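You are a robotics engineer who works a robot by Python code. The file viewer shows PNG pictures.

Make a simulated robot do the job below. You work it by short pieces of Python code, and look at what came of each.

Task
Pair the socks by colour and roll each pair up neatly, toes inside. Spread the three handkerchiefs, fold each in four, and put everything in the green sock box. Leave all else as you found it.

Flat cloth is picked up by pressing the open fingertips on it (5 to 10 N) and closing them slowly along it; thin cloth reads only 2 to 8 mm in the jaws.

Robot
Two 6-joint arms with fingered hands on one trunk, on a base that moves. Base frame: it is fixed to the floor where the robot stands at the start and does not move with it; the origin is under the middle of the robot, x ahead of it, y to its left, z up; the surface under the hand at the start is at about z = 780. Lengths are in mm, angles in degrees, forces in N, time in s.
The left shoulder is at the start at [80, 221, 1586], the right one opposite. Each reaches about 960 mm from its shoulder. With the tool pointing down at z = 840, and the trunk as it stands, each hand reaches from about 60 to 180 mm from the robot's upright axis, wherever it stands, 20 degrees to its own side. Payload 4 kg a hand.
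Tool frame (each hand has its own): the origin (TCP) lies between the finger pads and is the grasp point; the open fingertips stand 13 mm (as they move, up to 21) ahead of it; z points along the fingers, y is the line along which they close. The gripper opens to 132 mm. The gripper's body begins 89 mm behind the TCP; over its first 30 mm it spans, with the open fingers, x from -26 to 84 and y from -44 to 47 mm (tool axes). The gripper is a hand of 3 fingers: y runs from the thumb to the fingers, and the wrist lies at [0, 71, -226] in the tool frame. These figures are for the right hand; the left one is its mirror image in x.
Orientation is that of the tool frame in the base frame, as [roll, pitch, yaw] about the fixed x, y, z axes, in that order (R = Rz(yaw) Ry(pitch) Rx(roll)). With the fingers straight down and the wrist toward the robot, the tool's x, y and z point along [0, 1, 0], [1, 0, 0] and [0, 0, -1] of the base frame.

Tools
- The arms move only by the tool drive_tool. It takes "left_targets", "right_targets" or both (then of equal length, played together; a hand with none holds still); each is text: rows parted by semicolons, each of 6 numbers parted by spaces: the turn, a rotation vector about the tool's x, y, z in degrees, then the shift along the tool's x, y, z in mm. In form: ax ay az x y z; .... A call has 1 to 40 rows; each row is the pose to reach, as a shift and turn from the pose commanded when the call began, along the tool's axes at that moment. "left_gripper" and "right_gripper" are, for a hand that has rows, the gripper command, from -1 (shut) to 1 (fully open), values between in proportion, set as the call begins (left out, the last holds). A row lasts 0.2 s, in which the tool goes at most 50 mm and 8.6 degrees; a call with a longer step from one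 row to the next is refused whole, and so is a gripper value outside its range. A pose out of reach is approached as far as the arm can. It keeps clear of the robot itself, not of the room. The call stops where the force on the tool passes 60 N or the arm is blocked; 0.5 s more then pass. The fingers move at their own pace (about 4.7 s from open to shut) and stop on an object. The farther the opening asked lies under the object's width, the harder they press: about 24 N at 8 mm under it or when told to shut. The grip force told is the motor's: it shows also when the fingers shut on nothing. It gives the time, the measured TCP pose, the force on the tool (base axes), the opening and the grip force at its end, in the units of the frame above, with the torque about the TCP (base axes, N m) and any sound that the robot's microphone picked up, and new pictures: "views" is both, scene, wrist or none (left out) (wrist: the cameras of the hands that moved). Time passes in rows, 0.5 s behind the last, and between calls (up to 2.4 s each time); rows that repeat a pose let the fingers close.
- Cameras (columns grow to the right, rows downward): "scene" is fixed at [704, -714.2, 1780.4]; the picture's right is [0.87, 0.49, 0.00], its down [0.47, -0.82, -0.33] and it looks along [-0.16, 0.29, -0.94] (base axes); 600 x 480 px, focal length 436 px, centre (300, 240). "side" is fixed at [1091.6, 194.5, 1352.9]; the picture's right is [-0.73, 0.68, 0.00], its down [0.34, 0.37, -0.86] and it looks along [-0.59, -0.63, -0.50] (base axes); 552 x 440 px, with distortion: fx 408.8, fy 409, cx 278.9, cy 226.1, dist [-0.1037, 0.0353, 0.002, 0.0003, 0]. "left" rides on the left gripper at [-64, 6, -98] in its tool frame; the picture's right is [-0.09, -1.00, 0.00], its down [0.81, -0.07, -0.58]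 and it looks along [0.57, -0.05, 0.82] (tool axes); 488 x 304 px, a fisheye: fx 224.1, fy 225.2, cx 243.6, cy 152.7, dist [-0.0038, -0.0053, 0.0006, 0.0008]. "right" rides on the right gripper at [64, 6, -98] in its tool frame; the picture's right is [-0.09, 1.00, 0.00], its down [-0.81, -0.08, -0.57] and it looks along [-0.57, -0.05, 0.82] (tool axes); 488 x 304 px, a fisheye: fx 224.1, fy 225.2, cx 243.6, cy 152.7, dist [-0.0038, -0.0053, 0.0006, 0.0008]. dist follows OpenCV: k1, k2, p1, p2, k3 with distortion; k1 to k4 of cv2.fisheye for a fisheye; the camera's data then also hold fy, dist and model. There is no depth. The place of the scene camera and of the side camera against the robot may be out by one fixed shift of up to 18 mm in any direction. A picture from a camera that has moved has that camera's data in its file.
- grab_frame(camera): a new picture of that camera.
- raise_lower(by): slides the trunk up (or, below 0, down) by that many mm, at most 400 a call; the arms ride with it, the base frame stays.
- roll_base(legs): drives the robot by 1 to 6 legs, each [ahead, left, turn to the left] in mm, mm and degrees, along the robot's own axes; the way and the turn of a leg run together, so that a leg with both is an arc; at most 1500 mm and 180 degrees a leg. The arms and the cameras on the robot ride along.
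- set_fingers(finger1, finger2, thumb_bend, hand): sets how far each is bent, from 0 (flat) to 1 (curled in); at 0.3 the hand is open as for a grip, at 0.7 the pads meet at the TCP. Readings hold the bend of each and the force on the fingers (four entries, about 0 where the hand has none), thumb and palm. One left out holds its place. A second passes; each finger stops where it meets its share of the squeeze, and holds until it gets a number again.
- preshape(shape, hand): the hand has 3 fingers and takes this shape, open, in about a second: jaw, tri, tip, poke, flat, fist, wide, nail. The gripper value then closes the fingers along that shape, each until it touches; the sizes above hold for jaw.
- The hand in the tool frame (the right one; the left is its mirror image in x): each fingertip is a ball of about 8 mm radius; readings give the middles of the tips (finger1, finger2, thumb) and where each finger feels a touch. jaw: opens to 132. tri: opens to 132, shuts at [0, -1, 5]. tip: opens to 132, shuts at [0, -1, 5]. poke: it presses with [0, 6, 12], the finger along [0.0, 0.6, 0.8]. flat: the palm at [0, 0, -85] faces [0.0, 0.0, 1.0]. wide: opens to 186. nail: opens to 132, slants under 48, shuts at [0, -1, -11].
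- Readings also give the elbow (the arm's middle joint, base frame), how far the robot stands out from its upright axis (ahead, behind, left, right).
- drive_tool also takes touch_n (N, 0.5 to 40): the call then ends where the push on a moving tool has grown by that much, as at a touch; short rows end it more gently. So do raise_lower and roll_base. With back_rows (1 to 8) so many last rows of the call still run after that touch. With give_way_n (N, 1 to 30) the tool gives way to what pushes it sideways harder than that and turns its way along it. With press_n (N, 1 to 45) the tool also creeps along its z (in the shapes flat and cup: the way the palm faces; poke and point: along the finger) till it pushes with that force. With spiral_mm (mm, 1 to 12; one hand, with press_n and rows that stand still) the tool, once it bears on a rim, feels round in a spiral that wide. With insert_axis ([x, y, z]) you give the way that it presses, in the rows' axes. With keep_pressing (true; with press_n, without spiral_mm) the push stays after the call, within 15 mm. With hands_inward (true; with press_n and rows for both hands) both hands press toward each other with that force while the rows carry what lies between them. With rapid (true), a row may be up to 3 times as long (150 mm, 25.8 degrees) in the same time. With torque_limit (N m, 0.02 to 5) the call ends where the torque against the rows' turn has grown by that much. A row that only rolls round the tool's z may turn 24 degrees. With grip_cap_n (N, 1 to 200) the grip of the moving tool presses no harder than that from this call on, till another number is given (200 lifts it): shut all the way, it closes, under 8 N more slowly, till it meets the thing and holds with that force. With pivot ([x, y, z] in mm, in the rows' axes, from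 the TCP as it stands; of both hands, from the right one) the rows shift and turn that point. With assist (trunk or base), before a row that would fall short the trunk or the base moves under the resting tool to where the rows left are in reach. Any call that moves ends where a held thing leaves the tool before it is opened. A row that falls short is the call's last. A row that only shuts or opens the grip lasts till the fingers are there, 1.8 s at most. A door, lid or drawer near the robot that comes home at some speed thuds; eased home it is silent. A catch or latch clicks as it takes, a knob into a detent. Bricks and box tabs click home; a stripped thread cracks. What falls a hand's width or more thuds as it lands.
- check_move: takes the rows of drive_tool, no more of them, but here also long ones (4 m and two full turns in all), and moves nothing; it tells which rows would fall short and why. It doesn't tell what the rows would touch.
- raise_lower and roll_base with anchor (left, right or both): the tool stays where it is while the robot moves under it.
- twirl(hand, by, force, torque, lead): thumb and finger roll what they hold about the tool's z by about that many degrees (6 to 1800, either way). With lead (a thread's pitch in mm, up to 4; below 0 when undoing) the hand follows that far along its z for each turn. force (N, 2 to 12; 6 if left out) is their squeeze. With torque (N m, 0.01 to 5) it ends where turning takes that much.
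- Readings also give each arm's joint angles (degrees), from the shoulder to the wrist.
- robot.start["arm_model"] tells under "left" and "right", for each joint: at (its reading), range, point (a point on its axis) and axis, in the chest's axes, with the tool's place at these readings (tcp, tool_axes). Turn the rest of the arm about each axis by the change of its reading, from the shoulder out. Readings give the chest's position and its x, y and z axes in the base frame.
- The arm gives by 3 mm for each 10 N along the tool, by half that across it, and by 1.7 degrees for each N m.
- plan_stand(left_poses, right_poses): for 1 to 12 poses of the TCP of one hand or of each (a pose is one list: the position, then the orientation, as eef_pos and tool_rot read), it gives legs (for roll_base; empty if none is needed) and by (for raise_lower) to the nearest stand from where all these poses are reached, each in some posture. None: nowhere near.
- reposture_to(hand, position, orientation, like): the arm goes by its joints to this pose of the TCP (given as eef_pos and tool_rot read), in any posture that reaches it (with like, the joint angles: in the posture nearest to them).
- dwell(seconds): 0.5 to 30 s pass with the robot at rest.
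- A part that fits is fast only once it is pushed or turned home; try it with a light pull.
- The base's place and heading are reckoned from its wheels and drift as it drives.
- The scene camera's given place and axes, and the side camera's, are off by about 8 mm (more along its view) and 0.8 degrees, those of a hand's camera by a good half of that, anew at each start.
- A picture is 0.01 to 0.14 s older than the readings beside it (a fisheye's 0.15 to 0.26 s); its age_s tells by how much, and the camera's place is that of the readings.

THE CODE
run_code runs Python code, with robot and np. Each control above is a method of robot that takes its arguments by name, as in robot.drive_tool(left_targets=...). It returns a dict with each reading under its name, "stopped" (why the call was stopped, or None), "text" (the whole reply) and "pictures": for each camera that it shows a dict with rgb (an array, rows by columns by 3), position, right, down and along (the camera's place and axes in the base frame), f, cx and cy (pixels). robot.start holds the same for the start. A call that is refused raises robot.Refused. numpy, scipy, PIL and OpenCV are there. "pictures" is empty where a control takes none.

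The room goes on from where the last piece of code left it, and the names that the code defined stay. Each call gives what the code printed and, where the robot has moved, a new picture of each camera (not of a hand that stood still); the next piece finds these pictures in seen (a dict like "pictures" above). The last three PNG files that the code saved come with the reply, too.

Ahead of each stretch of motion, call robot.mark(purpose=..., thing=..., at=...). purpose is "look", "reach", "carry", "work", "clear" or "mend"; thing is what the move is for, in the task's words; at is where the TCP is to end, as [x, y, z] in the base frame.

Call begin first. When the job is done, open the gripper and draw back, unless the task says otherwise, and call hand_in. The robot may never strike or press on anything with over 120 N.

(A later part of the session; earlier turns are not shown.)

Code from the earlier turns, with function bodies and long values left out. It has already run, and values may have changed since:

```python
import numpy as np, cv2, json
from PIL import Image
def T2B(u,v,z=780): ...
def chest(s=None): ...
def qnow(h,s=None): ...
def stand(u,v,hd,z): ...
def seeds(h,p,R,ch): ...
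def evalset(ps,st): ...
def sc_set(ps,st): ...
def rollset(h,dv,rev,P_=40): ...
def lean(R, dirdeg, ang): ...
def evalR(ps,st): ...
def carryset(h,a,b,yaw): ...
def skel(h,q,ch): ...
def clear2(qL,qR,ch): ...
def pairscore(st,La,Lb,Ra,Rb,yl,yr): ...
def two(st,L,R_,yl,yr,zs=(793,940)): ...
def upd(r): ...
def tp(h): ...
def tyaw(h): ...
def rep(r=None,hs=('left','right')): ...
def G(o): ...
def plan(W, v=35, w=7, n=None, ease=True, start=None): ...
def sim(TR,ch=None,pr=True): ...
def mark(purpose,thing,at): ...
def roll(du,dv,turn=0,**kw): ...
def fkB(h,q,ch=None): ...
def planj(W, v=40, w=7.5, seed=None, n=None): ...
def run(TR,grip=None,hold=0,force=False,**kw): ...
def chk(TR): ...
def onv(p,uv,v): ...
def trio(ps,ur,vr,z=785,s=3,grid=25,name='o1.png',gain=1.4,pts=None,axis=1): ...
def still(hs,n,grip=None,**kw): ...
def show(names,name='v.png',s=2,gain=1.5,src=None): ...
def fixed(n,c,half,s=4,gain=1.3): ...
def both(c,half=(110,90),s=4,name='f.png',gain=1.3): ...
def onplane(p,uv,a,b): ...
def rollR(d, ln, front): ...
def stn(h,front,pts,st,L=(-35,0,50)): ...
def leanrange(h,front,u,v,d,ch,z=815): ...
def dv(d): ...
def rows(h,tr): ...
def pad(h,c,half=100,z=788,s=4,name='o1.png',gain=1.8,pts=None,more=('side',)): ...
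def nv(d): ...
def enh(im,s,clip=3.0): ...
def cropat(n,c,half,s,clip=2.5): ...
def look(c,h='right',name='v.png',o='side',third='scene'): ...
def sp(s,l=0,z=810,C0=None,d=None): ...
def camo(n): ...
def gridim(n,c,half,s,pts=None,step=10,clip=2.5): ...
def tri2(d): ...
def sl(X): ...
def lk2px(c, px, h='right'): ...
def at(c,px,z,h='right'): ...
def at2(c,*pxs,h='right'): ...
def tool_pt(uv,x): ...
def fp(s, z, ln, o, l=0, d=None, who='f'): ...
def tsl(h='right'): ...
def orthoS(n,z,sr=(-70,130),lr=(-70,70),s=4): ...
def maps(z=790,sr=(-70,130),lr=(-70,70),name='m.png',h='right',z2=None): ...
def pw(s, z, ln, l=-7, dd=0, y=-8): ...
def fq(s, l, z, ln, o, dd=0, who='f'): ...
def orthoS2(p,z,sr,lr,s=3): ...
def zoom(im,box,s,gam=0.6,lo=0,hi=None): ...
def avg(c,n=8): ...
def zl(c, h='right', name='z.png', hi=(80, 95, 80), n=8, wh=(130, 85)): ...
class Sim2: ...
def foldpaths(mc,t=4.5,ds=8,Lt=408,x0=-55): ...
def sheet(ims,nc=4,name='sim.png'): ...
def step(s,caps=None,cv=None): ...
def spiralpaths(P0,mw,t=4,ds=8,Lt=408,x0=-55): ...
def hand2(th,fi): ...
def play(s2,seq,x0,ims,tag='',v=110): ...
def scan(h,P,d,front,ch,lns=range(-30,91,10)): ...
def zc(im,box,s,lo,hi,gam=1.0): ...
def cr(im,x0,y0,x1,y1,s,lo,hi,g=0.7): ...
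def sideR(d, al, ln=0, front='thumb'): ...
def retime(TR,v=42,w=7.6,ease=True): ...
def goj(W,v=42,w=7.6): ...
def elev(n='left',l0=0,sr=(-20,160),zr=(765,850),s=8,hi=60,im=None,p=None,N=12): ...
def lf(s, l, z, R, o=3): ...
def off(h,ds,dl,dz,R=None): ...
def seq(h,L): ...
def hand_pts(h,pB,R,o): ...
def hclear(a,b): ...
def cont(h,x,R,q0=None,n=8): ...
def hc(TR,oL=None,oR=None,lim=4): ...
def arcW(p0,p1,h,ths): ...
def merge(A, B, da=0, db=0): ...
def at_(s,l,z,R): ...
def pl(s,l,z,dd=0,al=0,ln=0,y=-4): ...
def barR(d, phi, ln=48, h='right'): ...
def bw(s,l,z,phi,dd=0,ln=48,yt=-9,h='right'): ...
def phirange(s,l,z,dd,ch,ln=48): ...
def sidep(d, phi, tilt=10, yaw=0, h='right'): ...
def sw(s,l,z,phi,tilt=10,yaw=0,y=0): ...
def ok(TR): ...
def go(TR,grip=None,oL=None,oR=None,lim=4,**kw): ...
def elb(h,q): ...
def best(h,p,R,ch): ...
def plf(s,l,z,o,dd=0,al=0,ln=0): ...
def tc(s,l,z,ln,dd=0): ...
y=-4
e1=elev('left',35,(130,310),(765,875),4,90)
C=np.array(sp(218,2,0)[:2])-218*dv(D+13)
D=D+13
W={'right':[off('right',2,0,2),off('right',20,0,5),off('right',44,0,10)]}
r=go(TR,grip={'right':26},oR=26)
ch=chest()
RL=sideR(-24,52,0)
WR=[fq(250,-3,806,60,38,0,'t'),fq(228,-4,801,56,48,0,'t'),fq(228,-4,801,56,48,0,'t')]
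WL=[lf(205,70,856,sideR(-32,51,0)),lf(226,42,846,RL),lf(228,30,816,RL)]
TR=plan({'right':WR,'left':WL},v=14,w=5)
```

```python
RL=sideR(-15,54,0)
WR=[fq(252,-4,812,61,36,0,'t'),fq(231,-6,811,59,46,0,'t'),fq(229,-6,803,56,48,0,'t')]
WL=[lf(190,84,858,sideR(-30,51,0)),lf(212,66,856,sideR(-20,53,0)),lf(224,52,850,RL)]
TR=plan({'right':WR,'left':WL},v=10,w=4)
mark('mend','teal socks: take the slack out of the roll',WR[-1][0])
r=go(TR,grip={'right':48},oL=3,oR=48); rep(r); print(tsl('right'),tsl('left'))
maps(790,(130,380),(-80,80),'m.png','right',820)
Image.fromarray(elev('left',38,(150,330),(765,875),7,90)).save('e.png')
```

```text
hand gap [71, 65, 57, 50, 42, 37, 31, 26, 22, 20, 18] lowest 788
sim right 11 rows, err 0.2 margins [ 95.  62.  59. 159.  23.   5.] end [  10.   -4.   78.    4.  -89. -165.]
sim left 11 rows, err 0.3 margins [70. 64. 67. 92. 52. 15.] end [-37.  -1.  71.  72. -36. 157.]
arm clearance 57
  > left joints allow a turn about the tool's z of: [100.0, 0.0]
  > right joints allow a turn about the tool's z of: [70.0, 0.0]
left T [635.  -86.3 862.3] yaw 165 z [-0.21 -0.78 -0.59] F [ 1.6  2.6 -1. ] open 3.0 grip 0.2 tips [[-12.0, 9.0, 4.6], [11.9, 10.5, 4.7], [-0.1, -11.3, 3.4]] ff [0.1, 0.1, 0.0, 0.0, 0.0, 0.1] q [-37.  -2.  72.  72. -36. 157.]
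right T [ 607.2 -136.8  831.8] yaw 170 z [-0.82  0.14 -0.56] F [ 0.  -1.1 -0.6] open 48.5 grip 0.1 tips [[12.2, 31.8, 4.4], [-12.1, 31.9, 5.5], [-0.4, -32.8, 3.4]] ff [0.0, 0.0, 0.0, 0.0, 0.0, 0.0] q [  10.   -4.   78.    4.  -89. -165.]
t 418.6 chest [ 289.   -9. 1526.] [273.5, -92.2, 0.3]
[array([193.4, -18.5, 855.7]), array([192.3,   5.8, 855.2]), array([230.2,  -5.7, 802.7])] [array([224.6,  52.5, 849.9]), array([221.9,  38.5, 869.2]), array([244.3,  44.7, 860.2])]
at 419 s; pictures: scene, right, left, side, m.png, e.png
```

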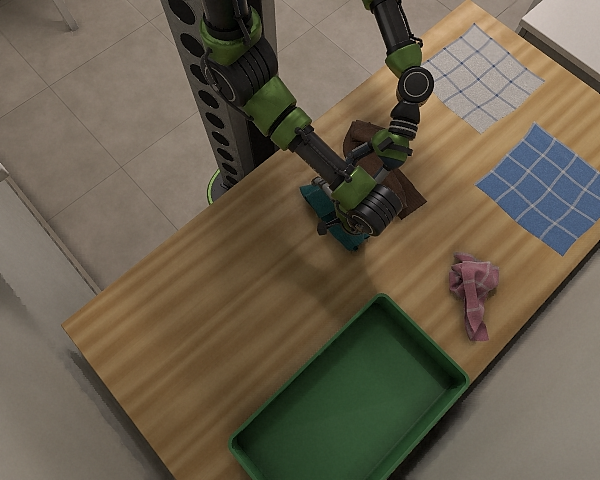

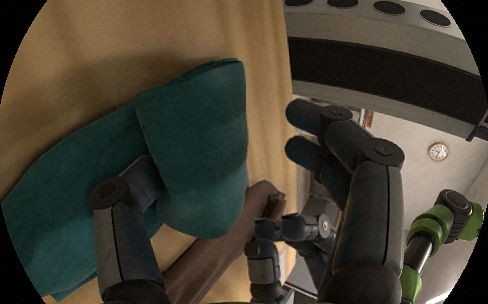

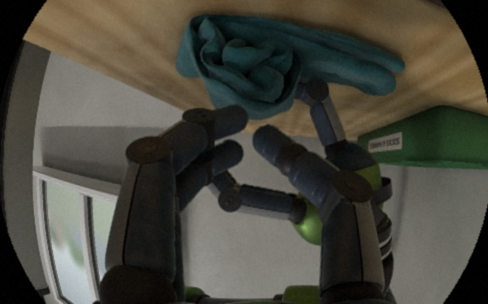

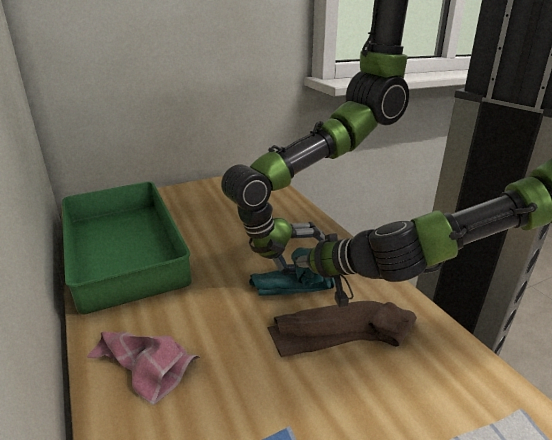

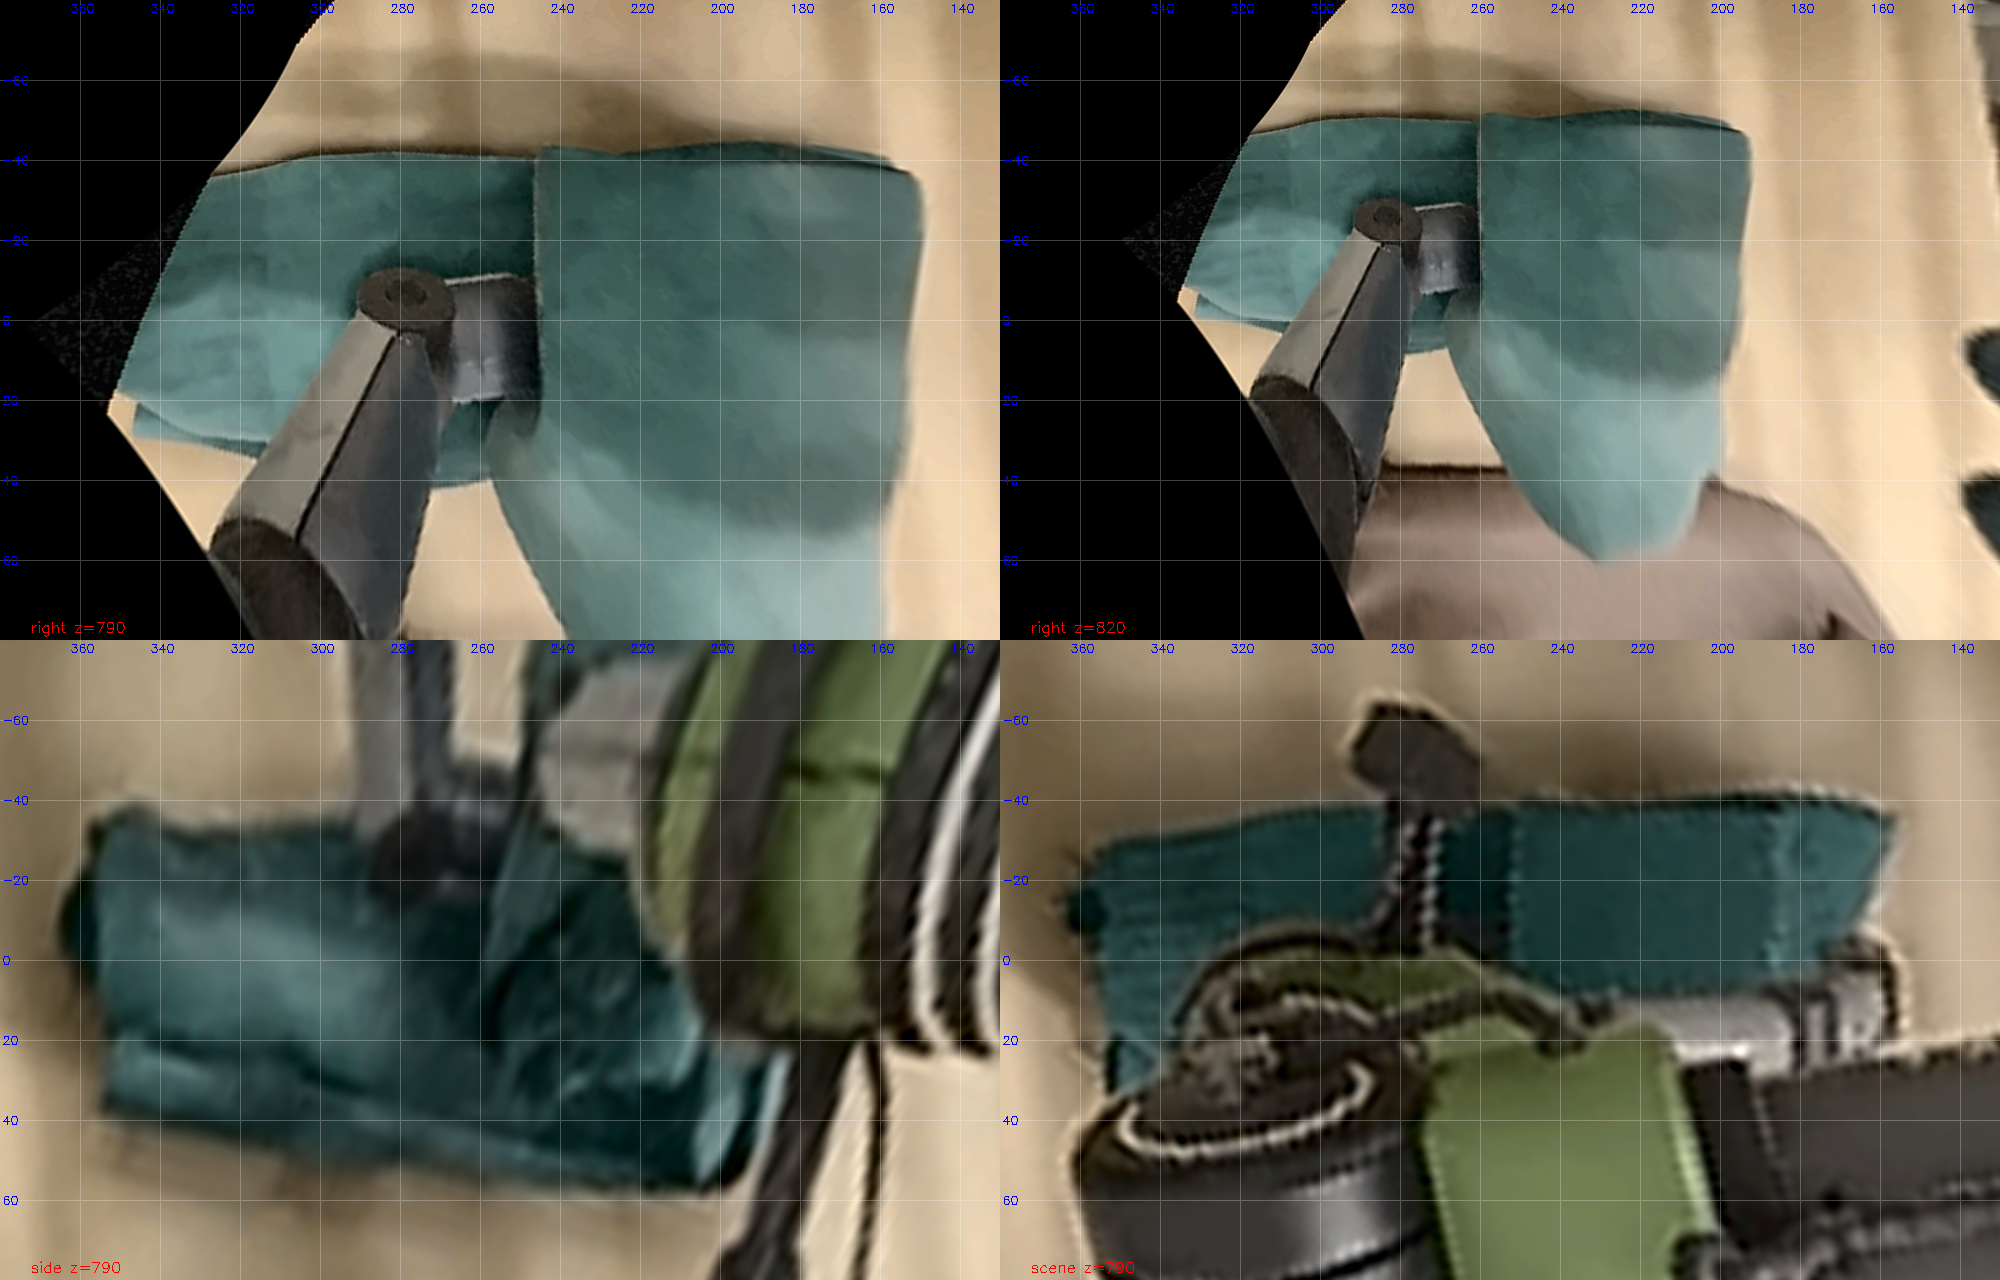

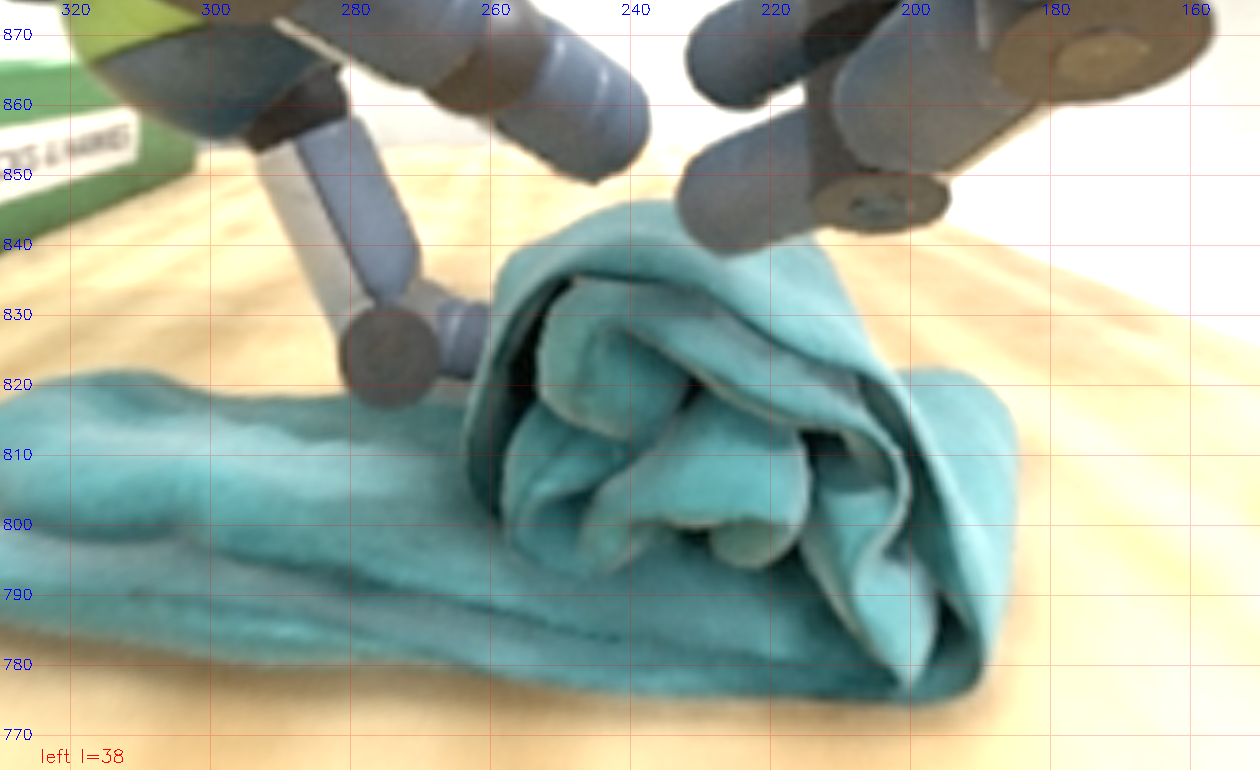

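```python
W={'left':[lf(229,36,838,RL),lf(230,29,819,RL)]}
mark('work','teal socks: steady the roll',W['left'][-1][0])
r=go(plan(W,v=12,w=4)); 
e1=elev('left',38,(150,330),(765,875),4,90)
W={'right':[fq(255,-6,803,56,48,0,'t'),fq(280,-6,812,54,48,0,'t')]}
mark('clear','teal socks',W['right'][-1][0])
r=go(plan(W,v=10,w=4)); rep(r); print(tsl('right'),tsl('left'))
maps(790,(130,380),(-80,80),'m.png','right',820)
Image.fromarray(elev('left',38,(150,330),(765,875),7,90)).save('e.png')
Image.fromarray(e1).save('e1.png')
```

```text
hand gap [17, 15, 13, 13, 14, 14] lowest 793
sim left 6 rows, err 0.3 margins [66. 65. 57. 81. 80. 15.] end [-41.   3.  59.  83. -31. 146.]
arm clearance 34
hand gap [12, 8, 4, 1, 1, 3, 7, 10] lowest 793
Traceback (most recent call last):
  File "code197", line 7, in <module>
    r=go(plan(W,v=10,w=4)); rep(r); print(tsl('right'),tsl('left'))
  File "code171", line 7, in go
    hc(TR,oL,oR,lim)
    ~~^^^^^^^^^^^^^^
  File "code143", line 8, in hc
    if min(out)<lim: raise Exception('hands too close')
                     ^^^^^^^^^^^^^^^^^^^^^^^^^^^^^^^^^^
Exception: hands too close
at 421 s; pictures: scene, left, side
```

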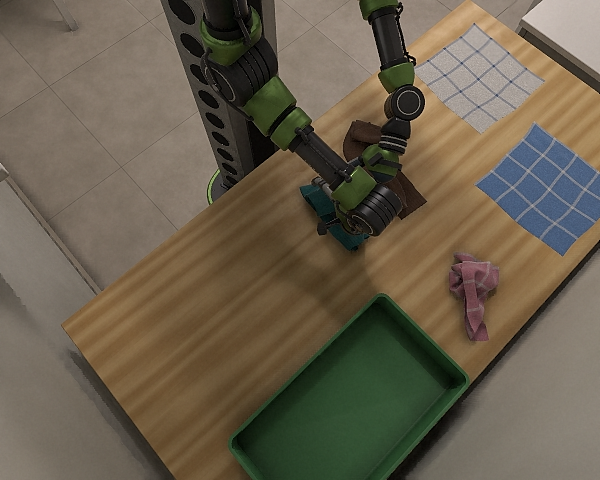

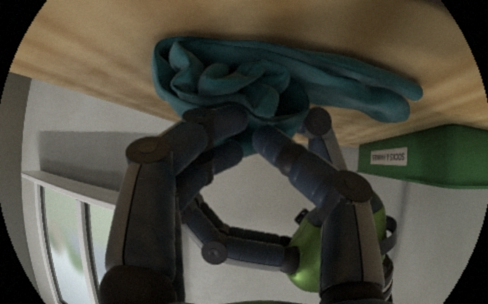

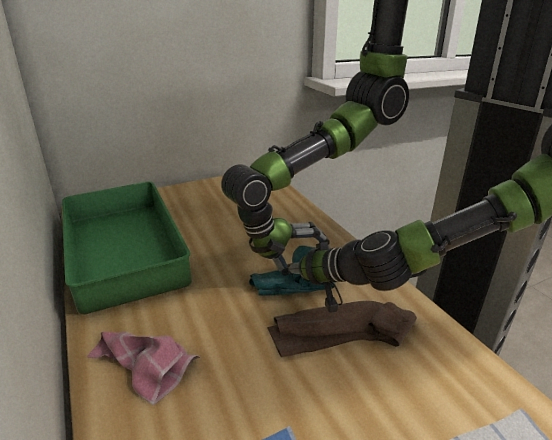

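```python
W={'right':[fq(236,-7,803,56,60,0,'t'),fq(258,-8,804,56,74,0,'t'),fq(282,-8,812,52,80,0,'t')]}
mark('clear','teal socks',W['right'][-1][0])
TR=plan(W,v=10,w=4)
hc(TR,3,64)
r=go(TR,grip={'right':80},oR=70); rep(r); print(tsl('right'),tsl('left'))
maps(790,(130,380),(-80,80),'m.png','right',820)
Image.fromarray(elev('left',38,(150,330),(765,875),7,90)).save('e.png')
```

```text
hand gap [18, 17, 16, 15, 16, 19, 21] lowest 789
hand gap [20, 18, 18, 17, 18, 21, 23] lowest 787
sim right 7 rows, err 0.1 margins [ 95.  62.  67. 160.  24.   6.] end [  12.   -2.   80.    3.  -90. -166.]
arm clearance 35
  > right joints allow a turn about the tool's z of: [70.0, 0.0]
left T [ 637.2 -111.1  831.1] yaw 165 z [-0.21 -0.78 -0.59] F [ 1.2  2.7 -0.4] open 3.3 grip 0.0 tips [[-12.5, 10.2, 5.3], [11.9, 10.5, 4.7], [-0.1, -11.3, 3.4]] ff [0.0, 0.0, 0.0, 0.0, 0.0, 0.0] q [-41.   3.  60.  83. -31. 146.]
right T [ 647.2 -146.   852.8] yaw 170 z [-0.77  0.14 -0.62] F [-0.1 -1.3 -1.4] open 79.2 grip 0.1 tips [[12.0, 48.1, 5.5], [-11.6, 48.2, 4.9], [-1.0, -48.5, 4.0]] ff [0.0, 0.0, 0.1, 0.0, 0.0, 0.0] q [  12.   -2.   81.    3.  -91. -166.]
t 422.8 chest [ 289.   -9. 1526.] [273.5, -92.2, 0.3]
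[array([221.7, -20.3, 887.2]), array([222.2,   3.3, 887.7]), array([282.5,  -7.3, 812.2])] [array([229.9,  28.2, 817.8]), array([228.3,  14.5, 838. ]), array([250.8,  20.6, 829.1])]
at 423 s; pictures: scene, right, side, m.png, e.png
```

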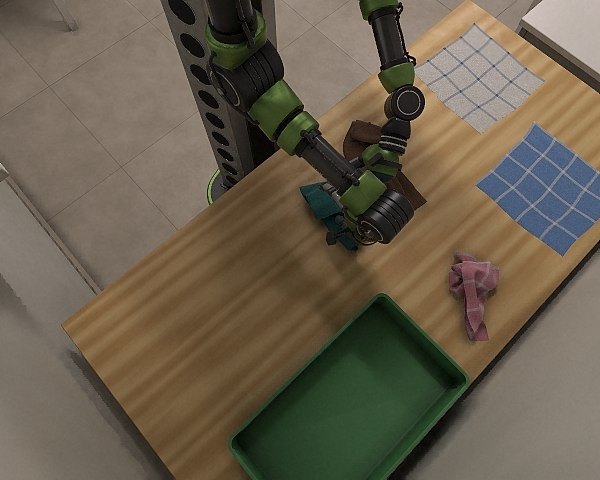

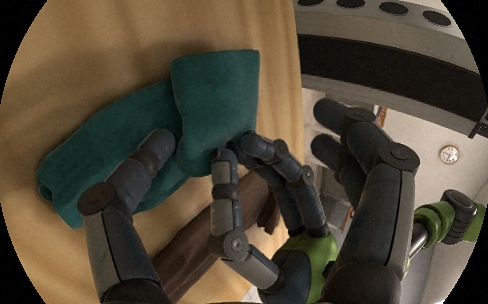

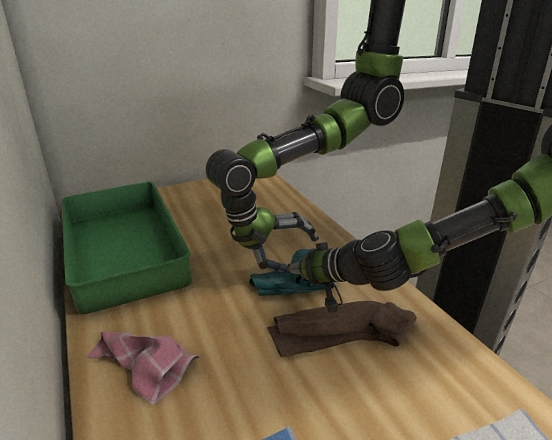

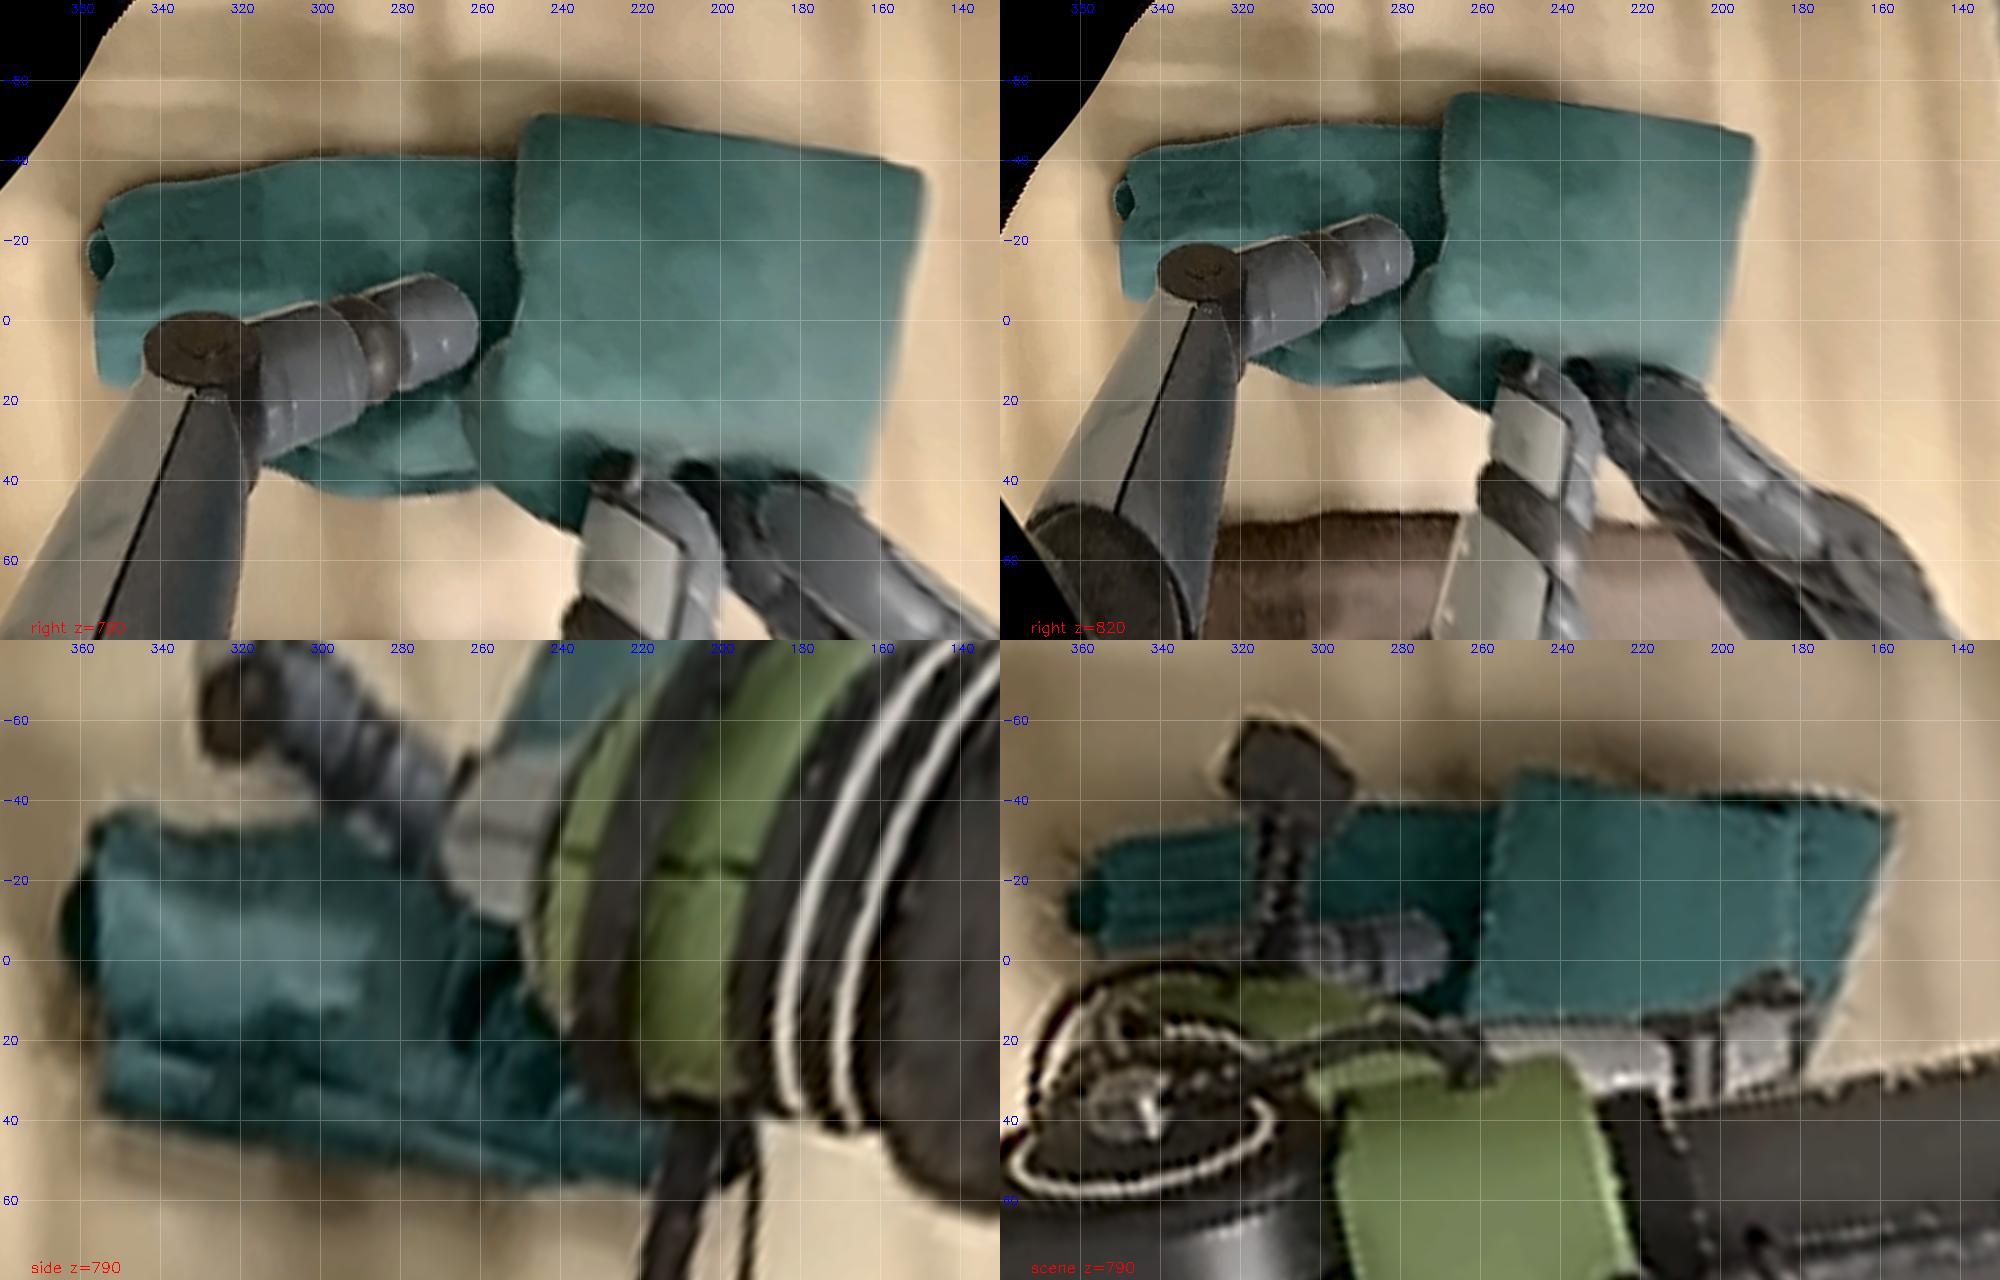

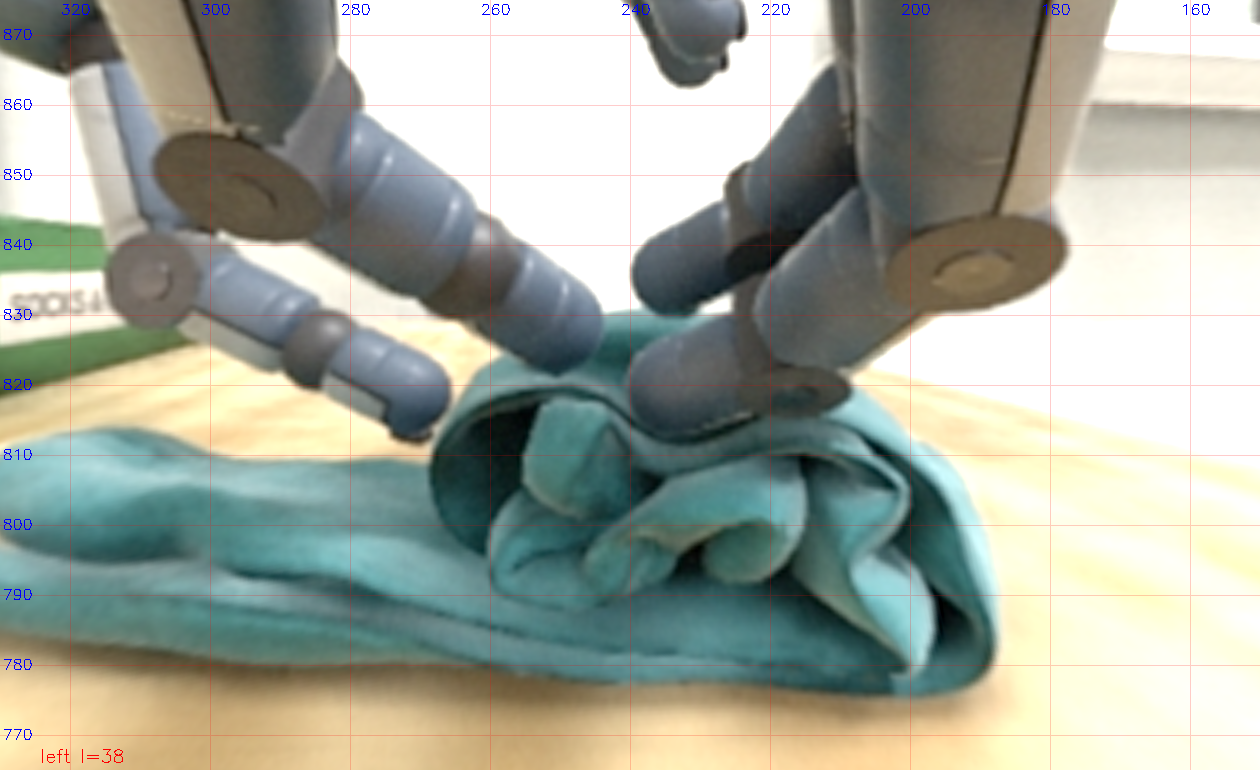

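```python
WL=[lf(234,52,838,RL),lf(250,85,850,RL),lf(262,100,852,RL),lf(264,102,852,RL)]
WR=[tc(250,-7,858,42,-1),tc(234,-3,858,18,-4),tc(223,0,838,-2,-7),fq(163,8,792,-5,102,-8)]
TR=goj({'right':WR,'left':WL},v=16,w=6)
mark('reach','teal socks: astride the roll',WR[-1][0])
r=go(TR,grip={'right':102},oL=3,oR=102); rep(r); print(tsl('right'),tsl('left'))
maps(790,(130,380),(-80,80),'m.png','right',820)
Image.fromarray(elev('left',38,(150,330),(765,875),7,90)).save('e.png')
```

```text
right path box [ 605. -146.  802.] [ 647. -129.  863.]
left path box [ 637. -110.  832.] [683. -45. 865.]
hand gap [33, 32, 39, 45, 51, 59, 70, 76, 77, 80, 76, 70, 66, 64] lowest 783
sim right 14 rows, err 0.2 margins [ 81.  33.  38. 114.  25.   7.] end [-26. -31.  99. -50. -53. -94.]
sim left 14 rows, err 0.2 margins [67. 67. 59. 83. 72. 19.] end [-28.   4.  65.  73. -43. 152.]
arm clearance 44
  > left joints allow a turn about the tool's z of: [70.0, -10.0]
  > right joints allow a turn about the tool's z of: [240.0, -30.0]
left T [682.1 -44.6 865.1] yaw 166 z [-0.2  -0.79 -0.58] F [ 1.8  3.  -1.1] open 3.3 grip 0.0 tips [[-12.5, 10.2, 5.3], [11.9, 10.5, 4.7], [-0.1, -11.3, 3.4]] ff [0.0, 0.1, 0.1, 0.0, 0.0, 0.1] q [-28.   3.  66.  73. -43. 152.]
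right T [ 615.2 -131.5  802.3] yaw 162 z [ 0.08 -0.03 -1.  ] F [-0.4  0.5  1. ] open 101.3 grip 0.0 tips [[12.4, 57.9, 5.5], [-12.3, 58.6, 5.2], [-0.2, -60.0, 4.1]] ff [0.0, 0.0, 0.0, 0.1, 0.0, 0.1] q [-26. -31.  99. -49. -54. -94.]
t 426.8 chest [ 288.   -9. 1526.] [273.5, -92.2, 0.3]
[array([163.2,  -3.9, 792. ]), array([166. ,  20.7, 792.2]), array([281.2,  -7.7, 803.2])] [array([262.5, 101.4, 851.8]), array([261.1,  87.7, 872. ]), array([283.5,  94. , 863.1])]
at 427 s; pictures: scene, right, left, side, m.png, e.png
```

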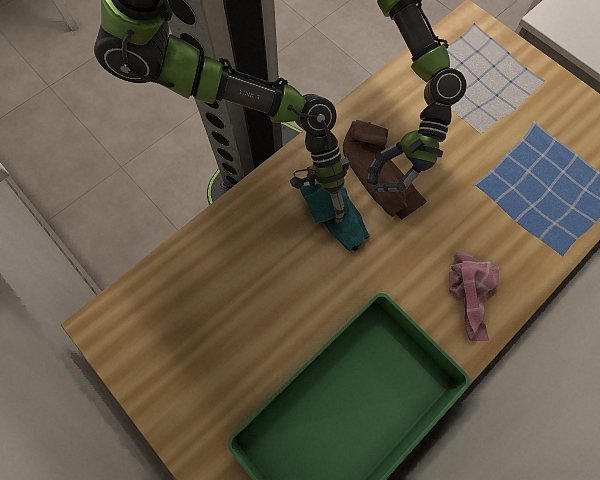

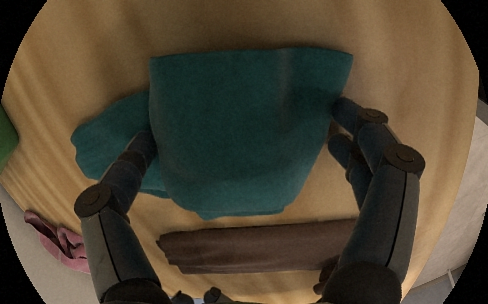

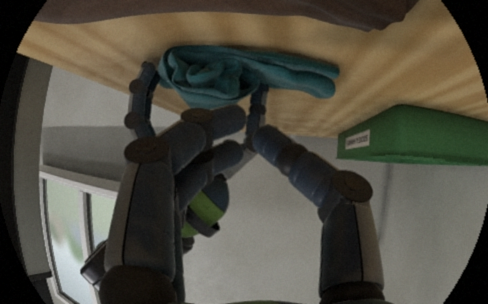

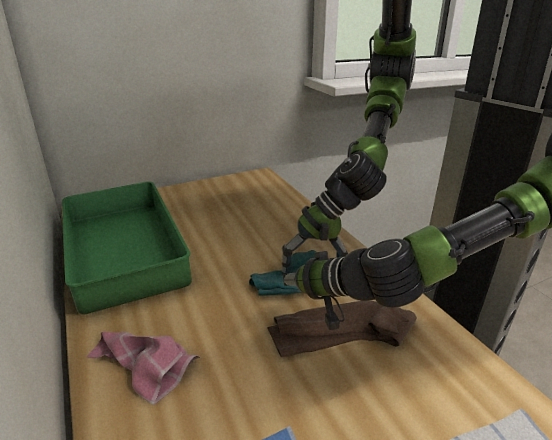

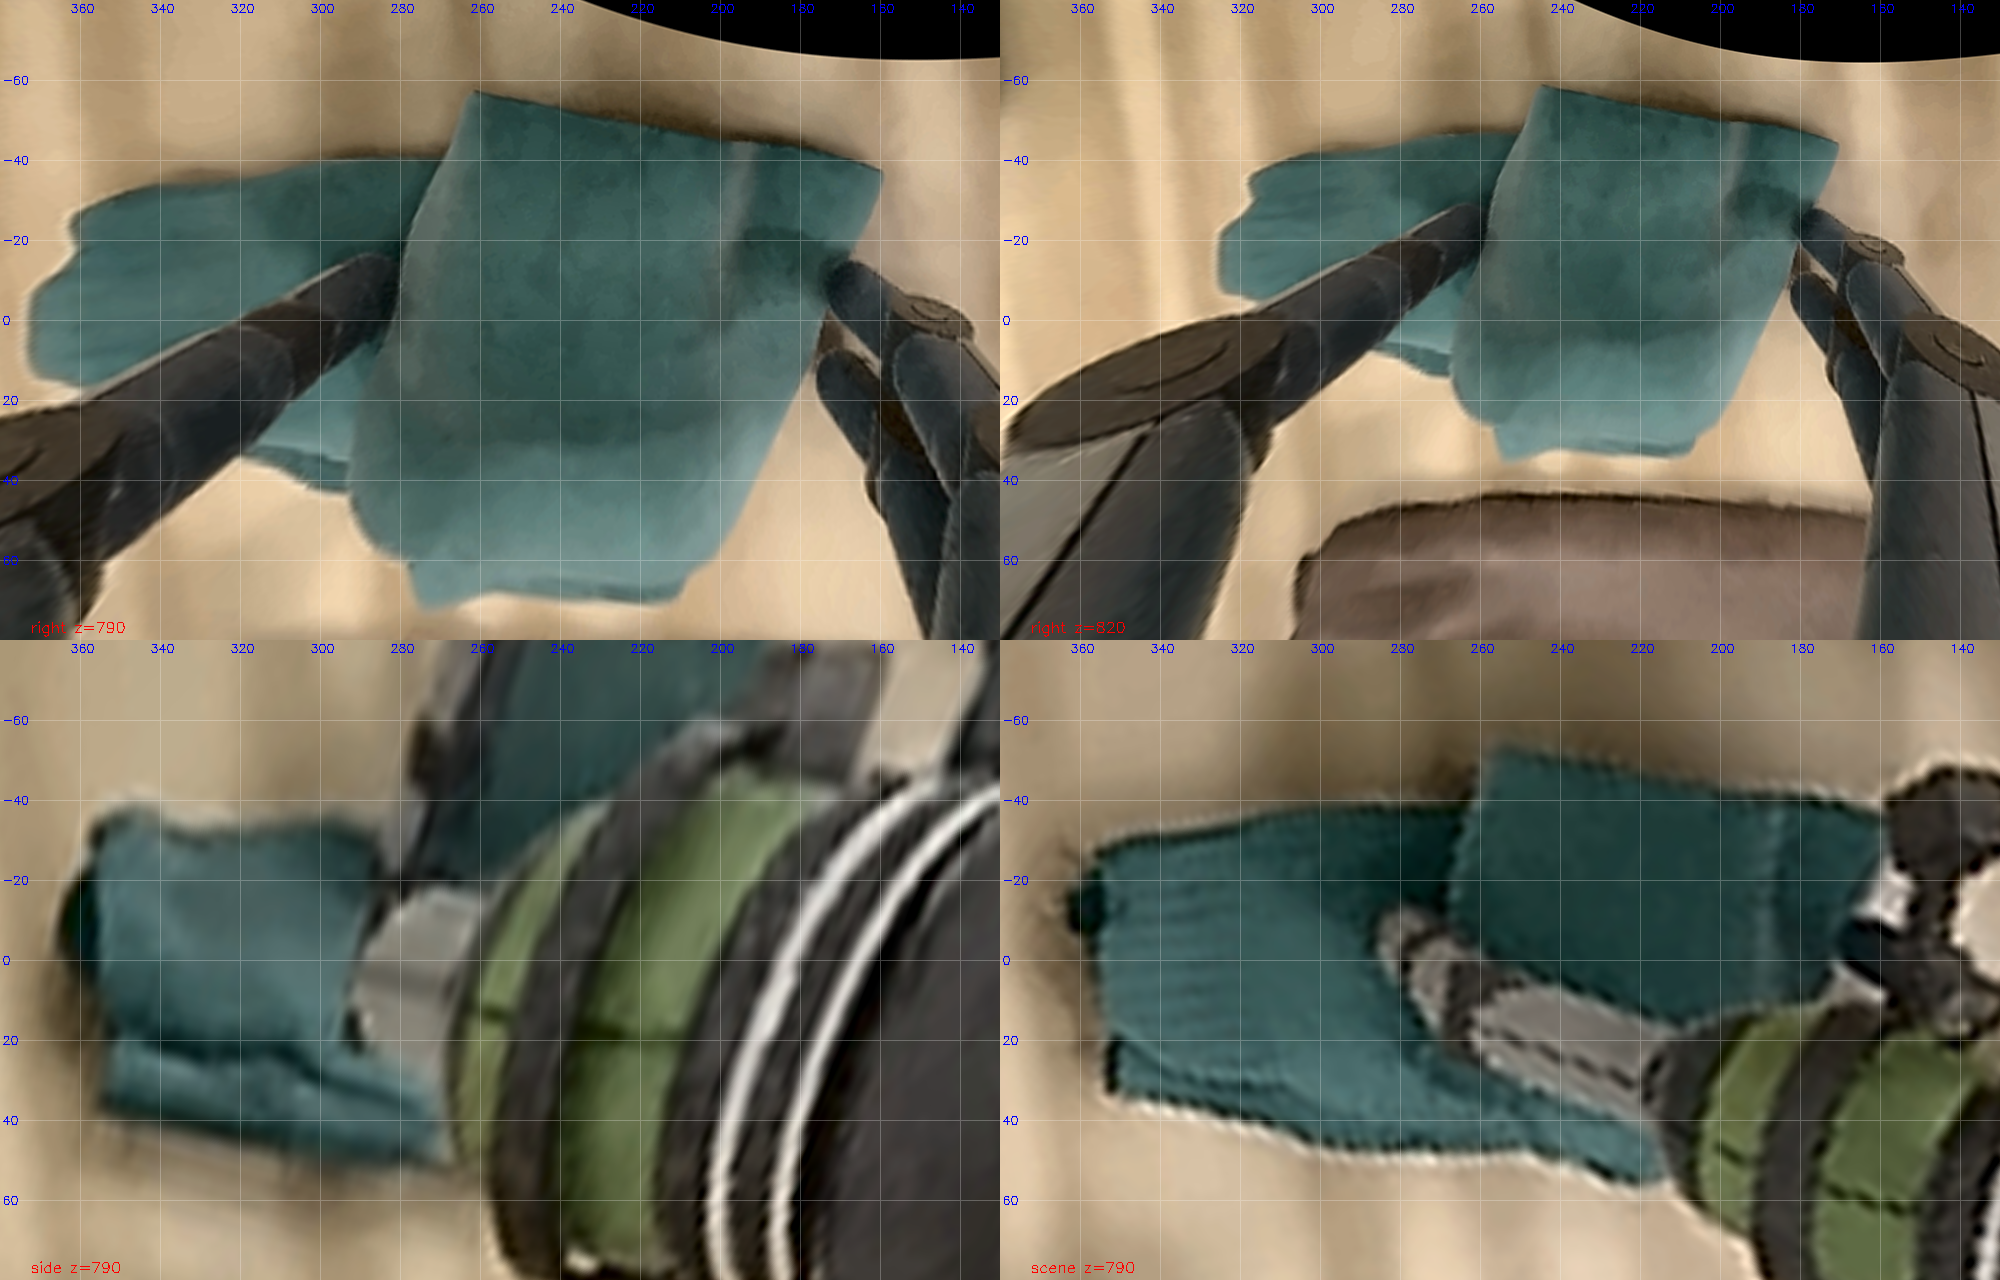

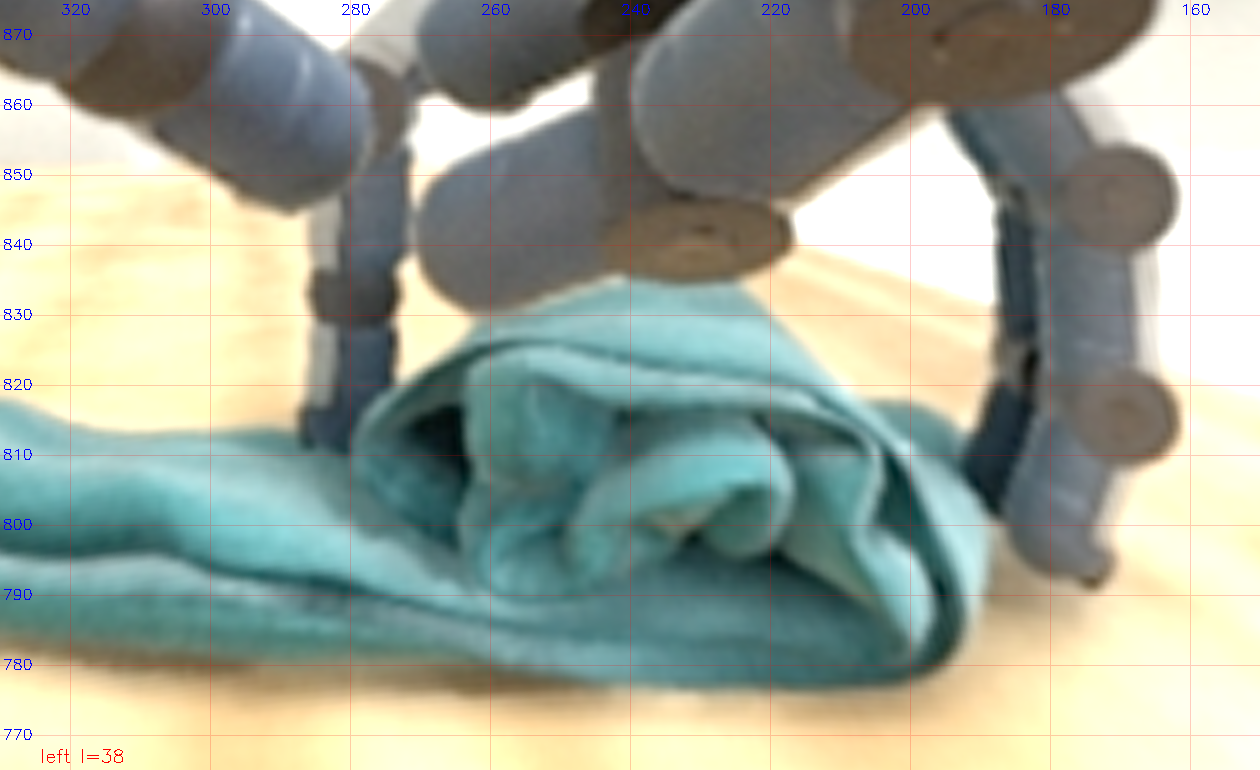

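```python
d=np.radians(-8)
W={'right':[off('right',-21*np.cos(d),-21*np.sin(d),-2)]}
mark('work','teal socks: snug the roll',W['right'][-1][0])
TR=plan(W,n=16,ease=False)
r=go(TR,grip={'right':10},hold=1); rep(r,['right']); print(tsl('right'))
maps(790,(130,380),(-80,80),'m.png','right',820)
Image.fromarray(elev('left',38,(150,330),(765,875),7,90)).save('e.png')
```

```text
hand gap [62, 63, 63, 63, 63, 63, 64, 64, 64, 65, 65, 65, 66, 66, 67, 67] lowest 781
sim right 16 rows, err 0.0 margins [ 74.  34.  48. 114.  57.  78.] end [-33. -32.  99. -50. -58. -88.]
arm clearance 111
  > right joints allow a turn about the tool's z of: [300.0, -30.0]
right T [ 595.2 -125.   800.4] yaw 162 z [ 0.08 -0.03 -1.  ] F [ 0.8 -0.1  2.9] open 15.5 grip 16.5 tips [[12.3, 13.6, 3.6], [-12.2, 13.9, 4.5], [0.4, -12.4, 2.9]] ff [0.1, 0.0, 0.0, 0.0, 0.0, 0.0] q [-34. -32.  99. -50. -59. -88.]
t 430.3 chest [ 288.  -10. 1526.] [273.5, -92.2, 0.3]
[array([186. ,  -7.1, 795.7]), array([189.2,  17.2, 794.7]), array([213.3,   1.1, 798.5])]
at 430 s; pictures: scene, right, side, m.png, e.png
```

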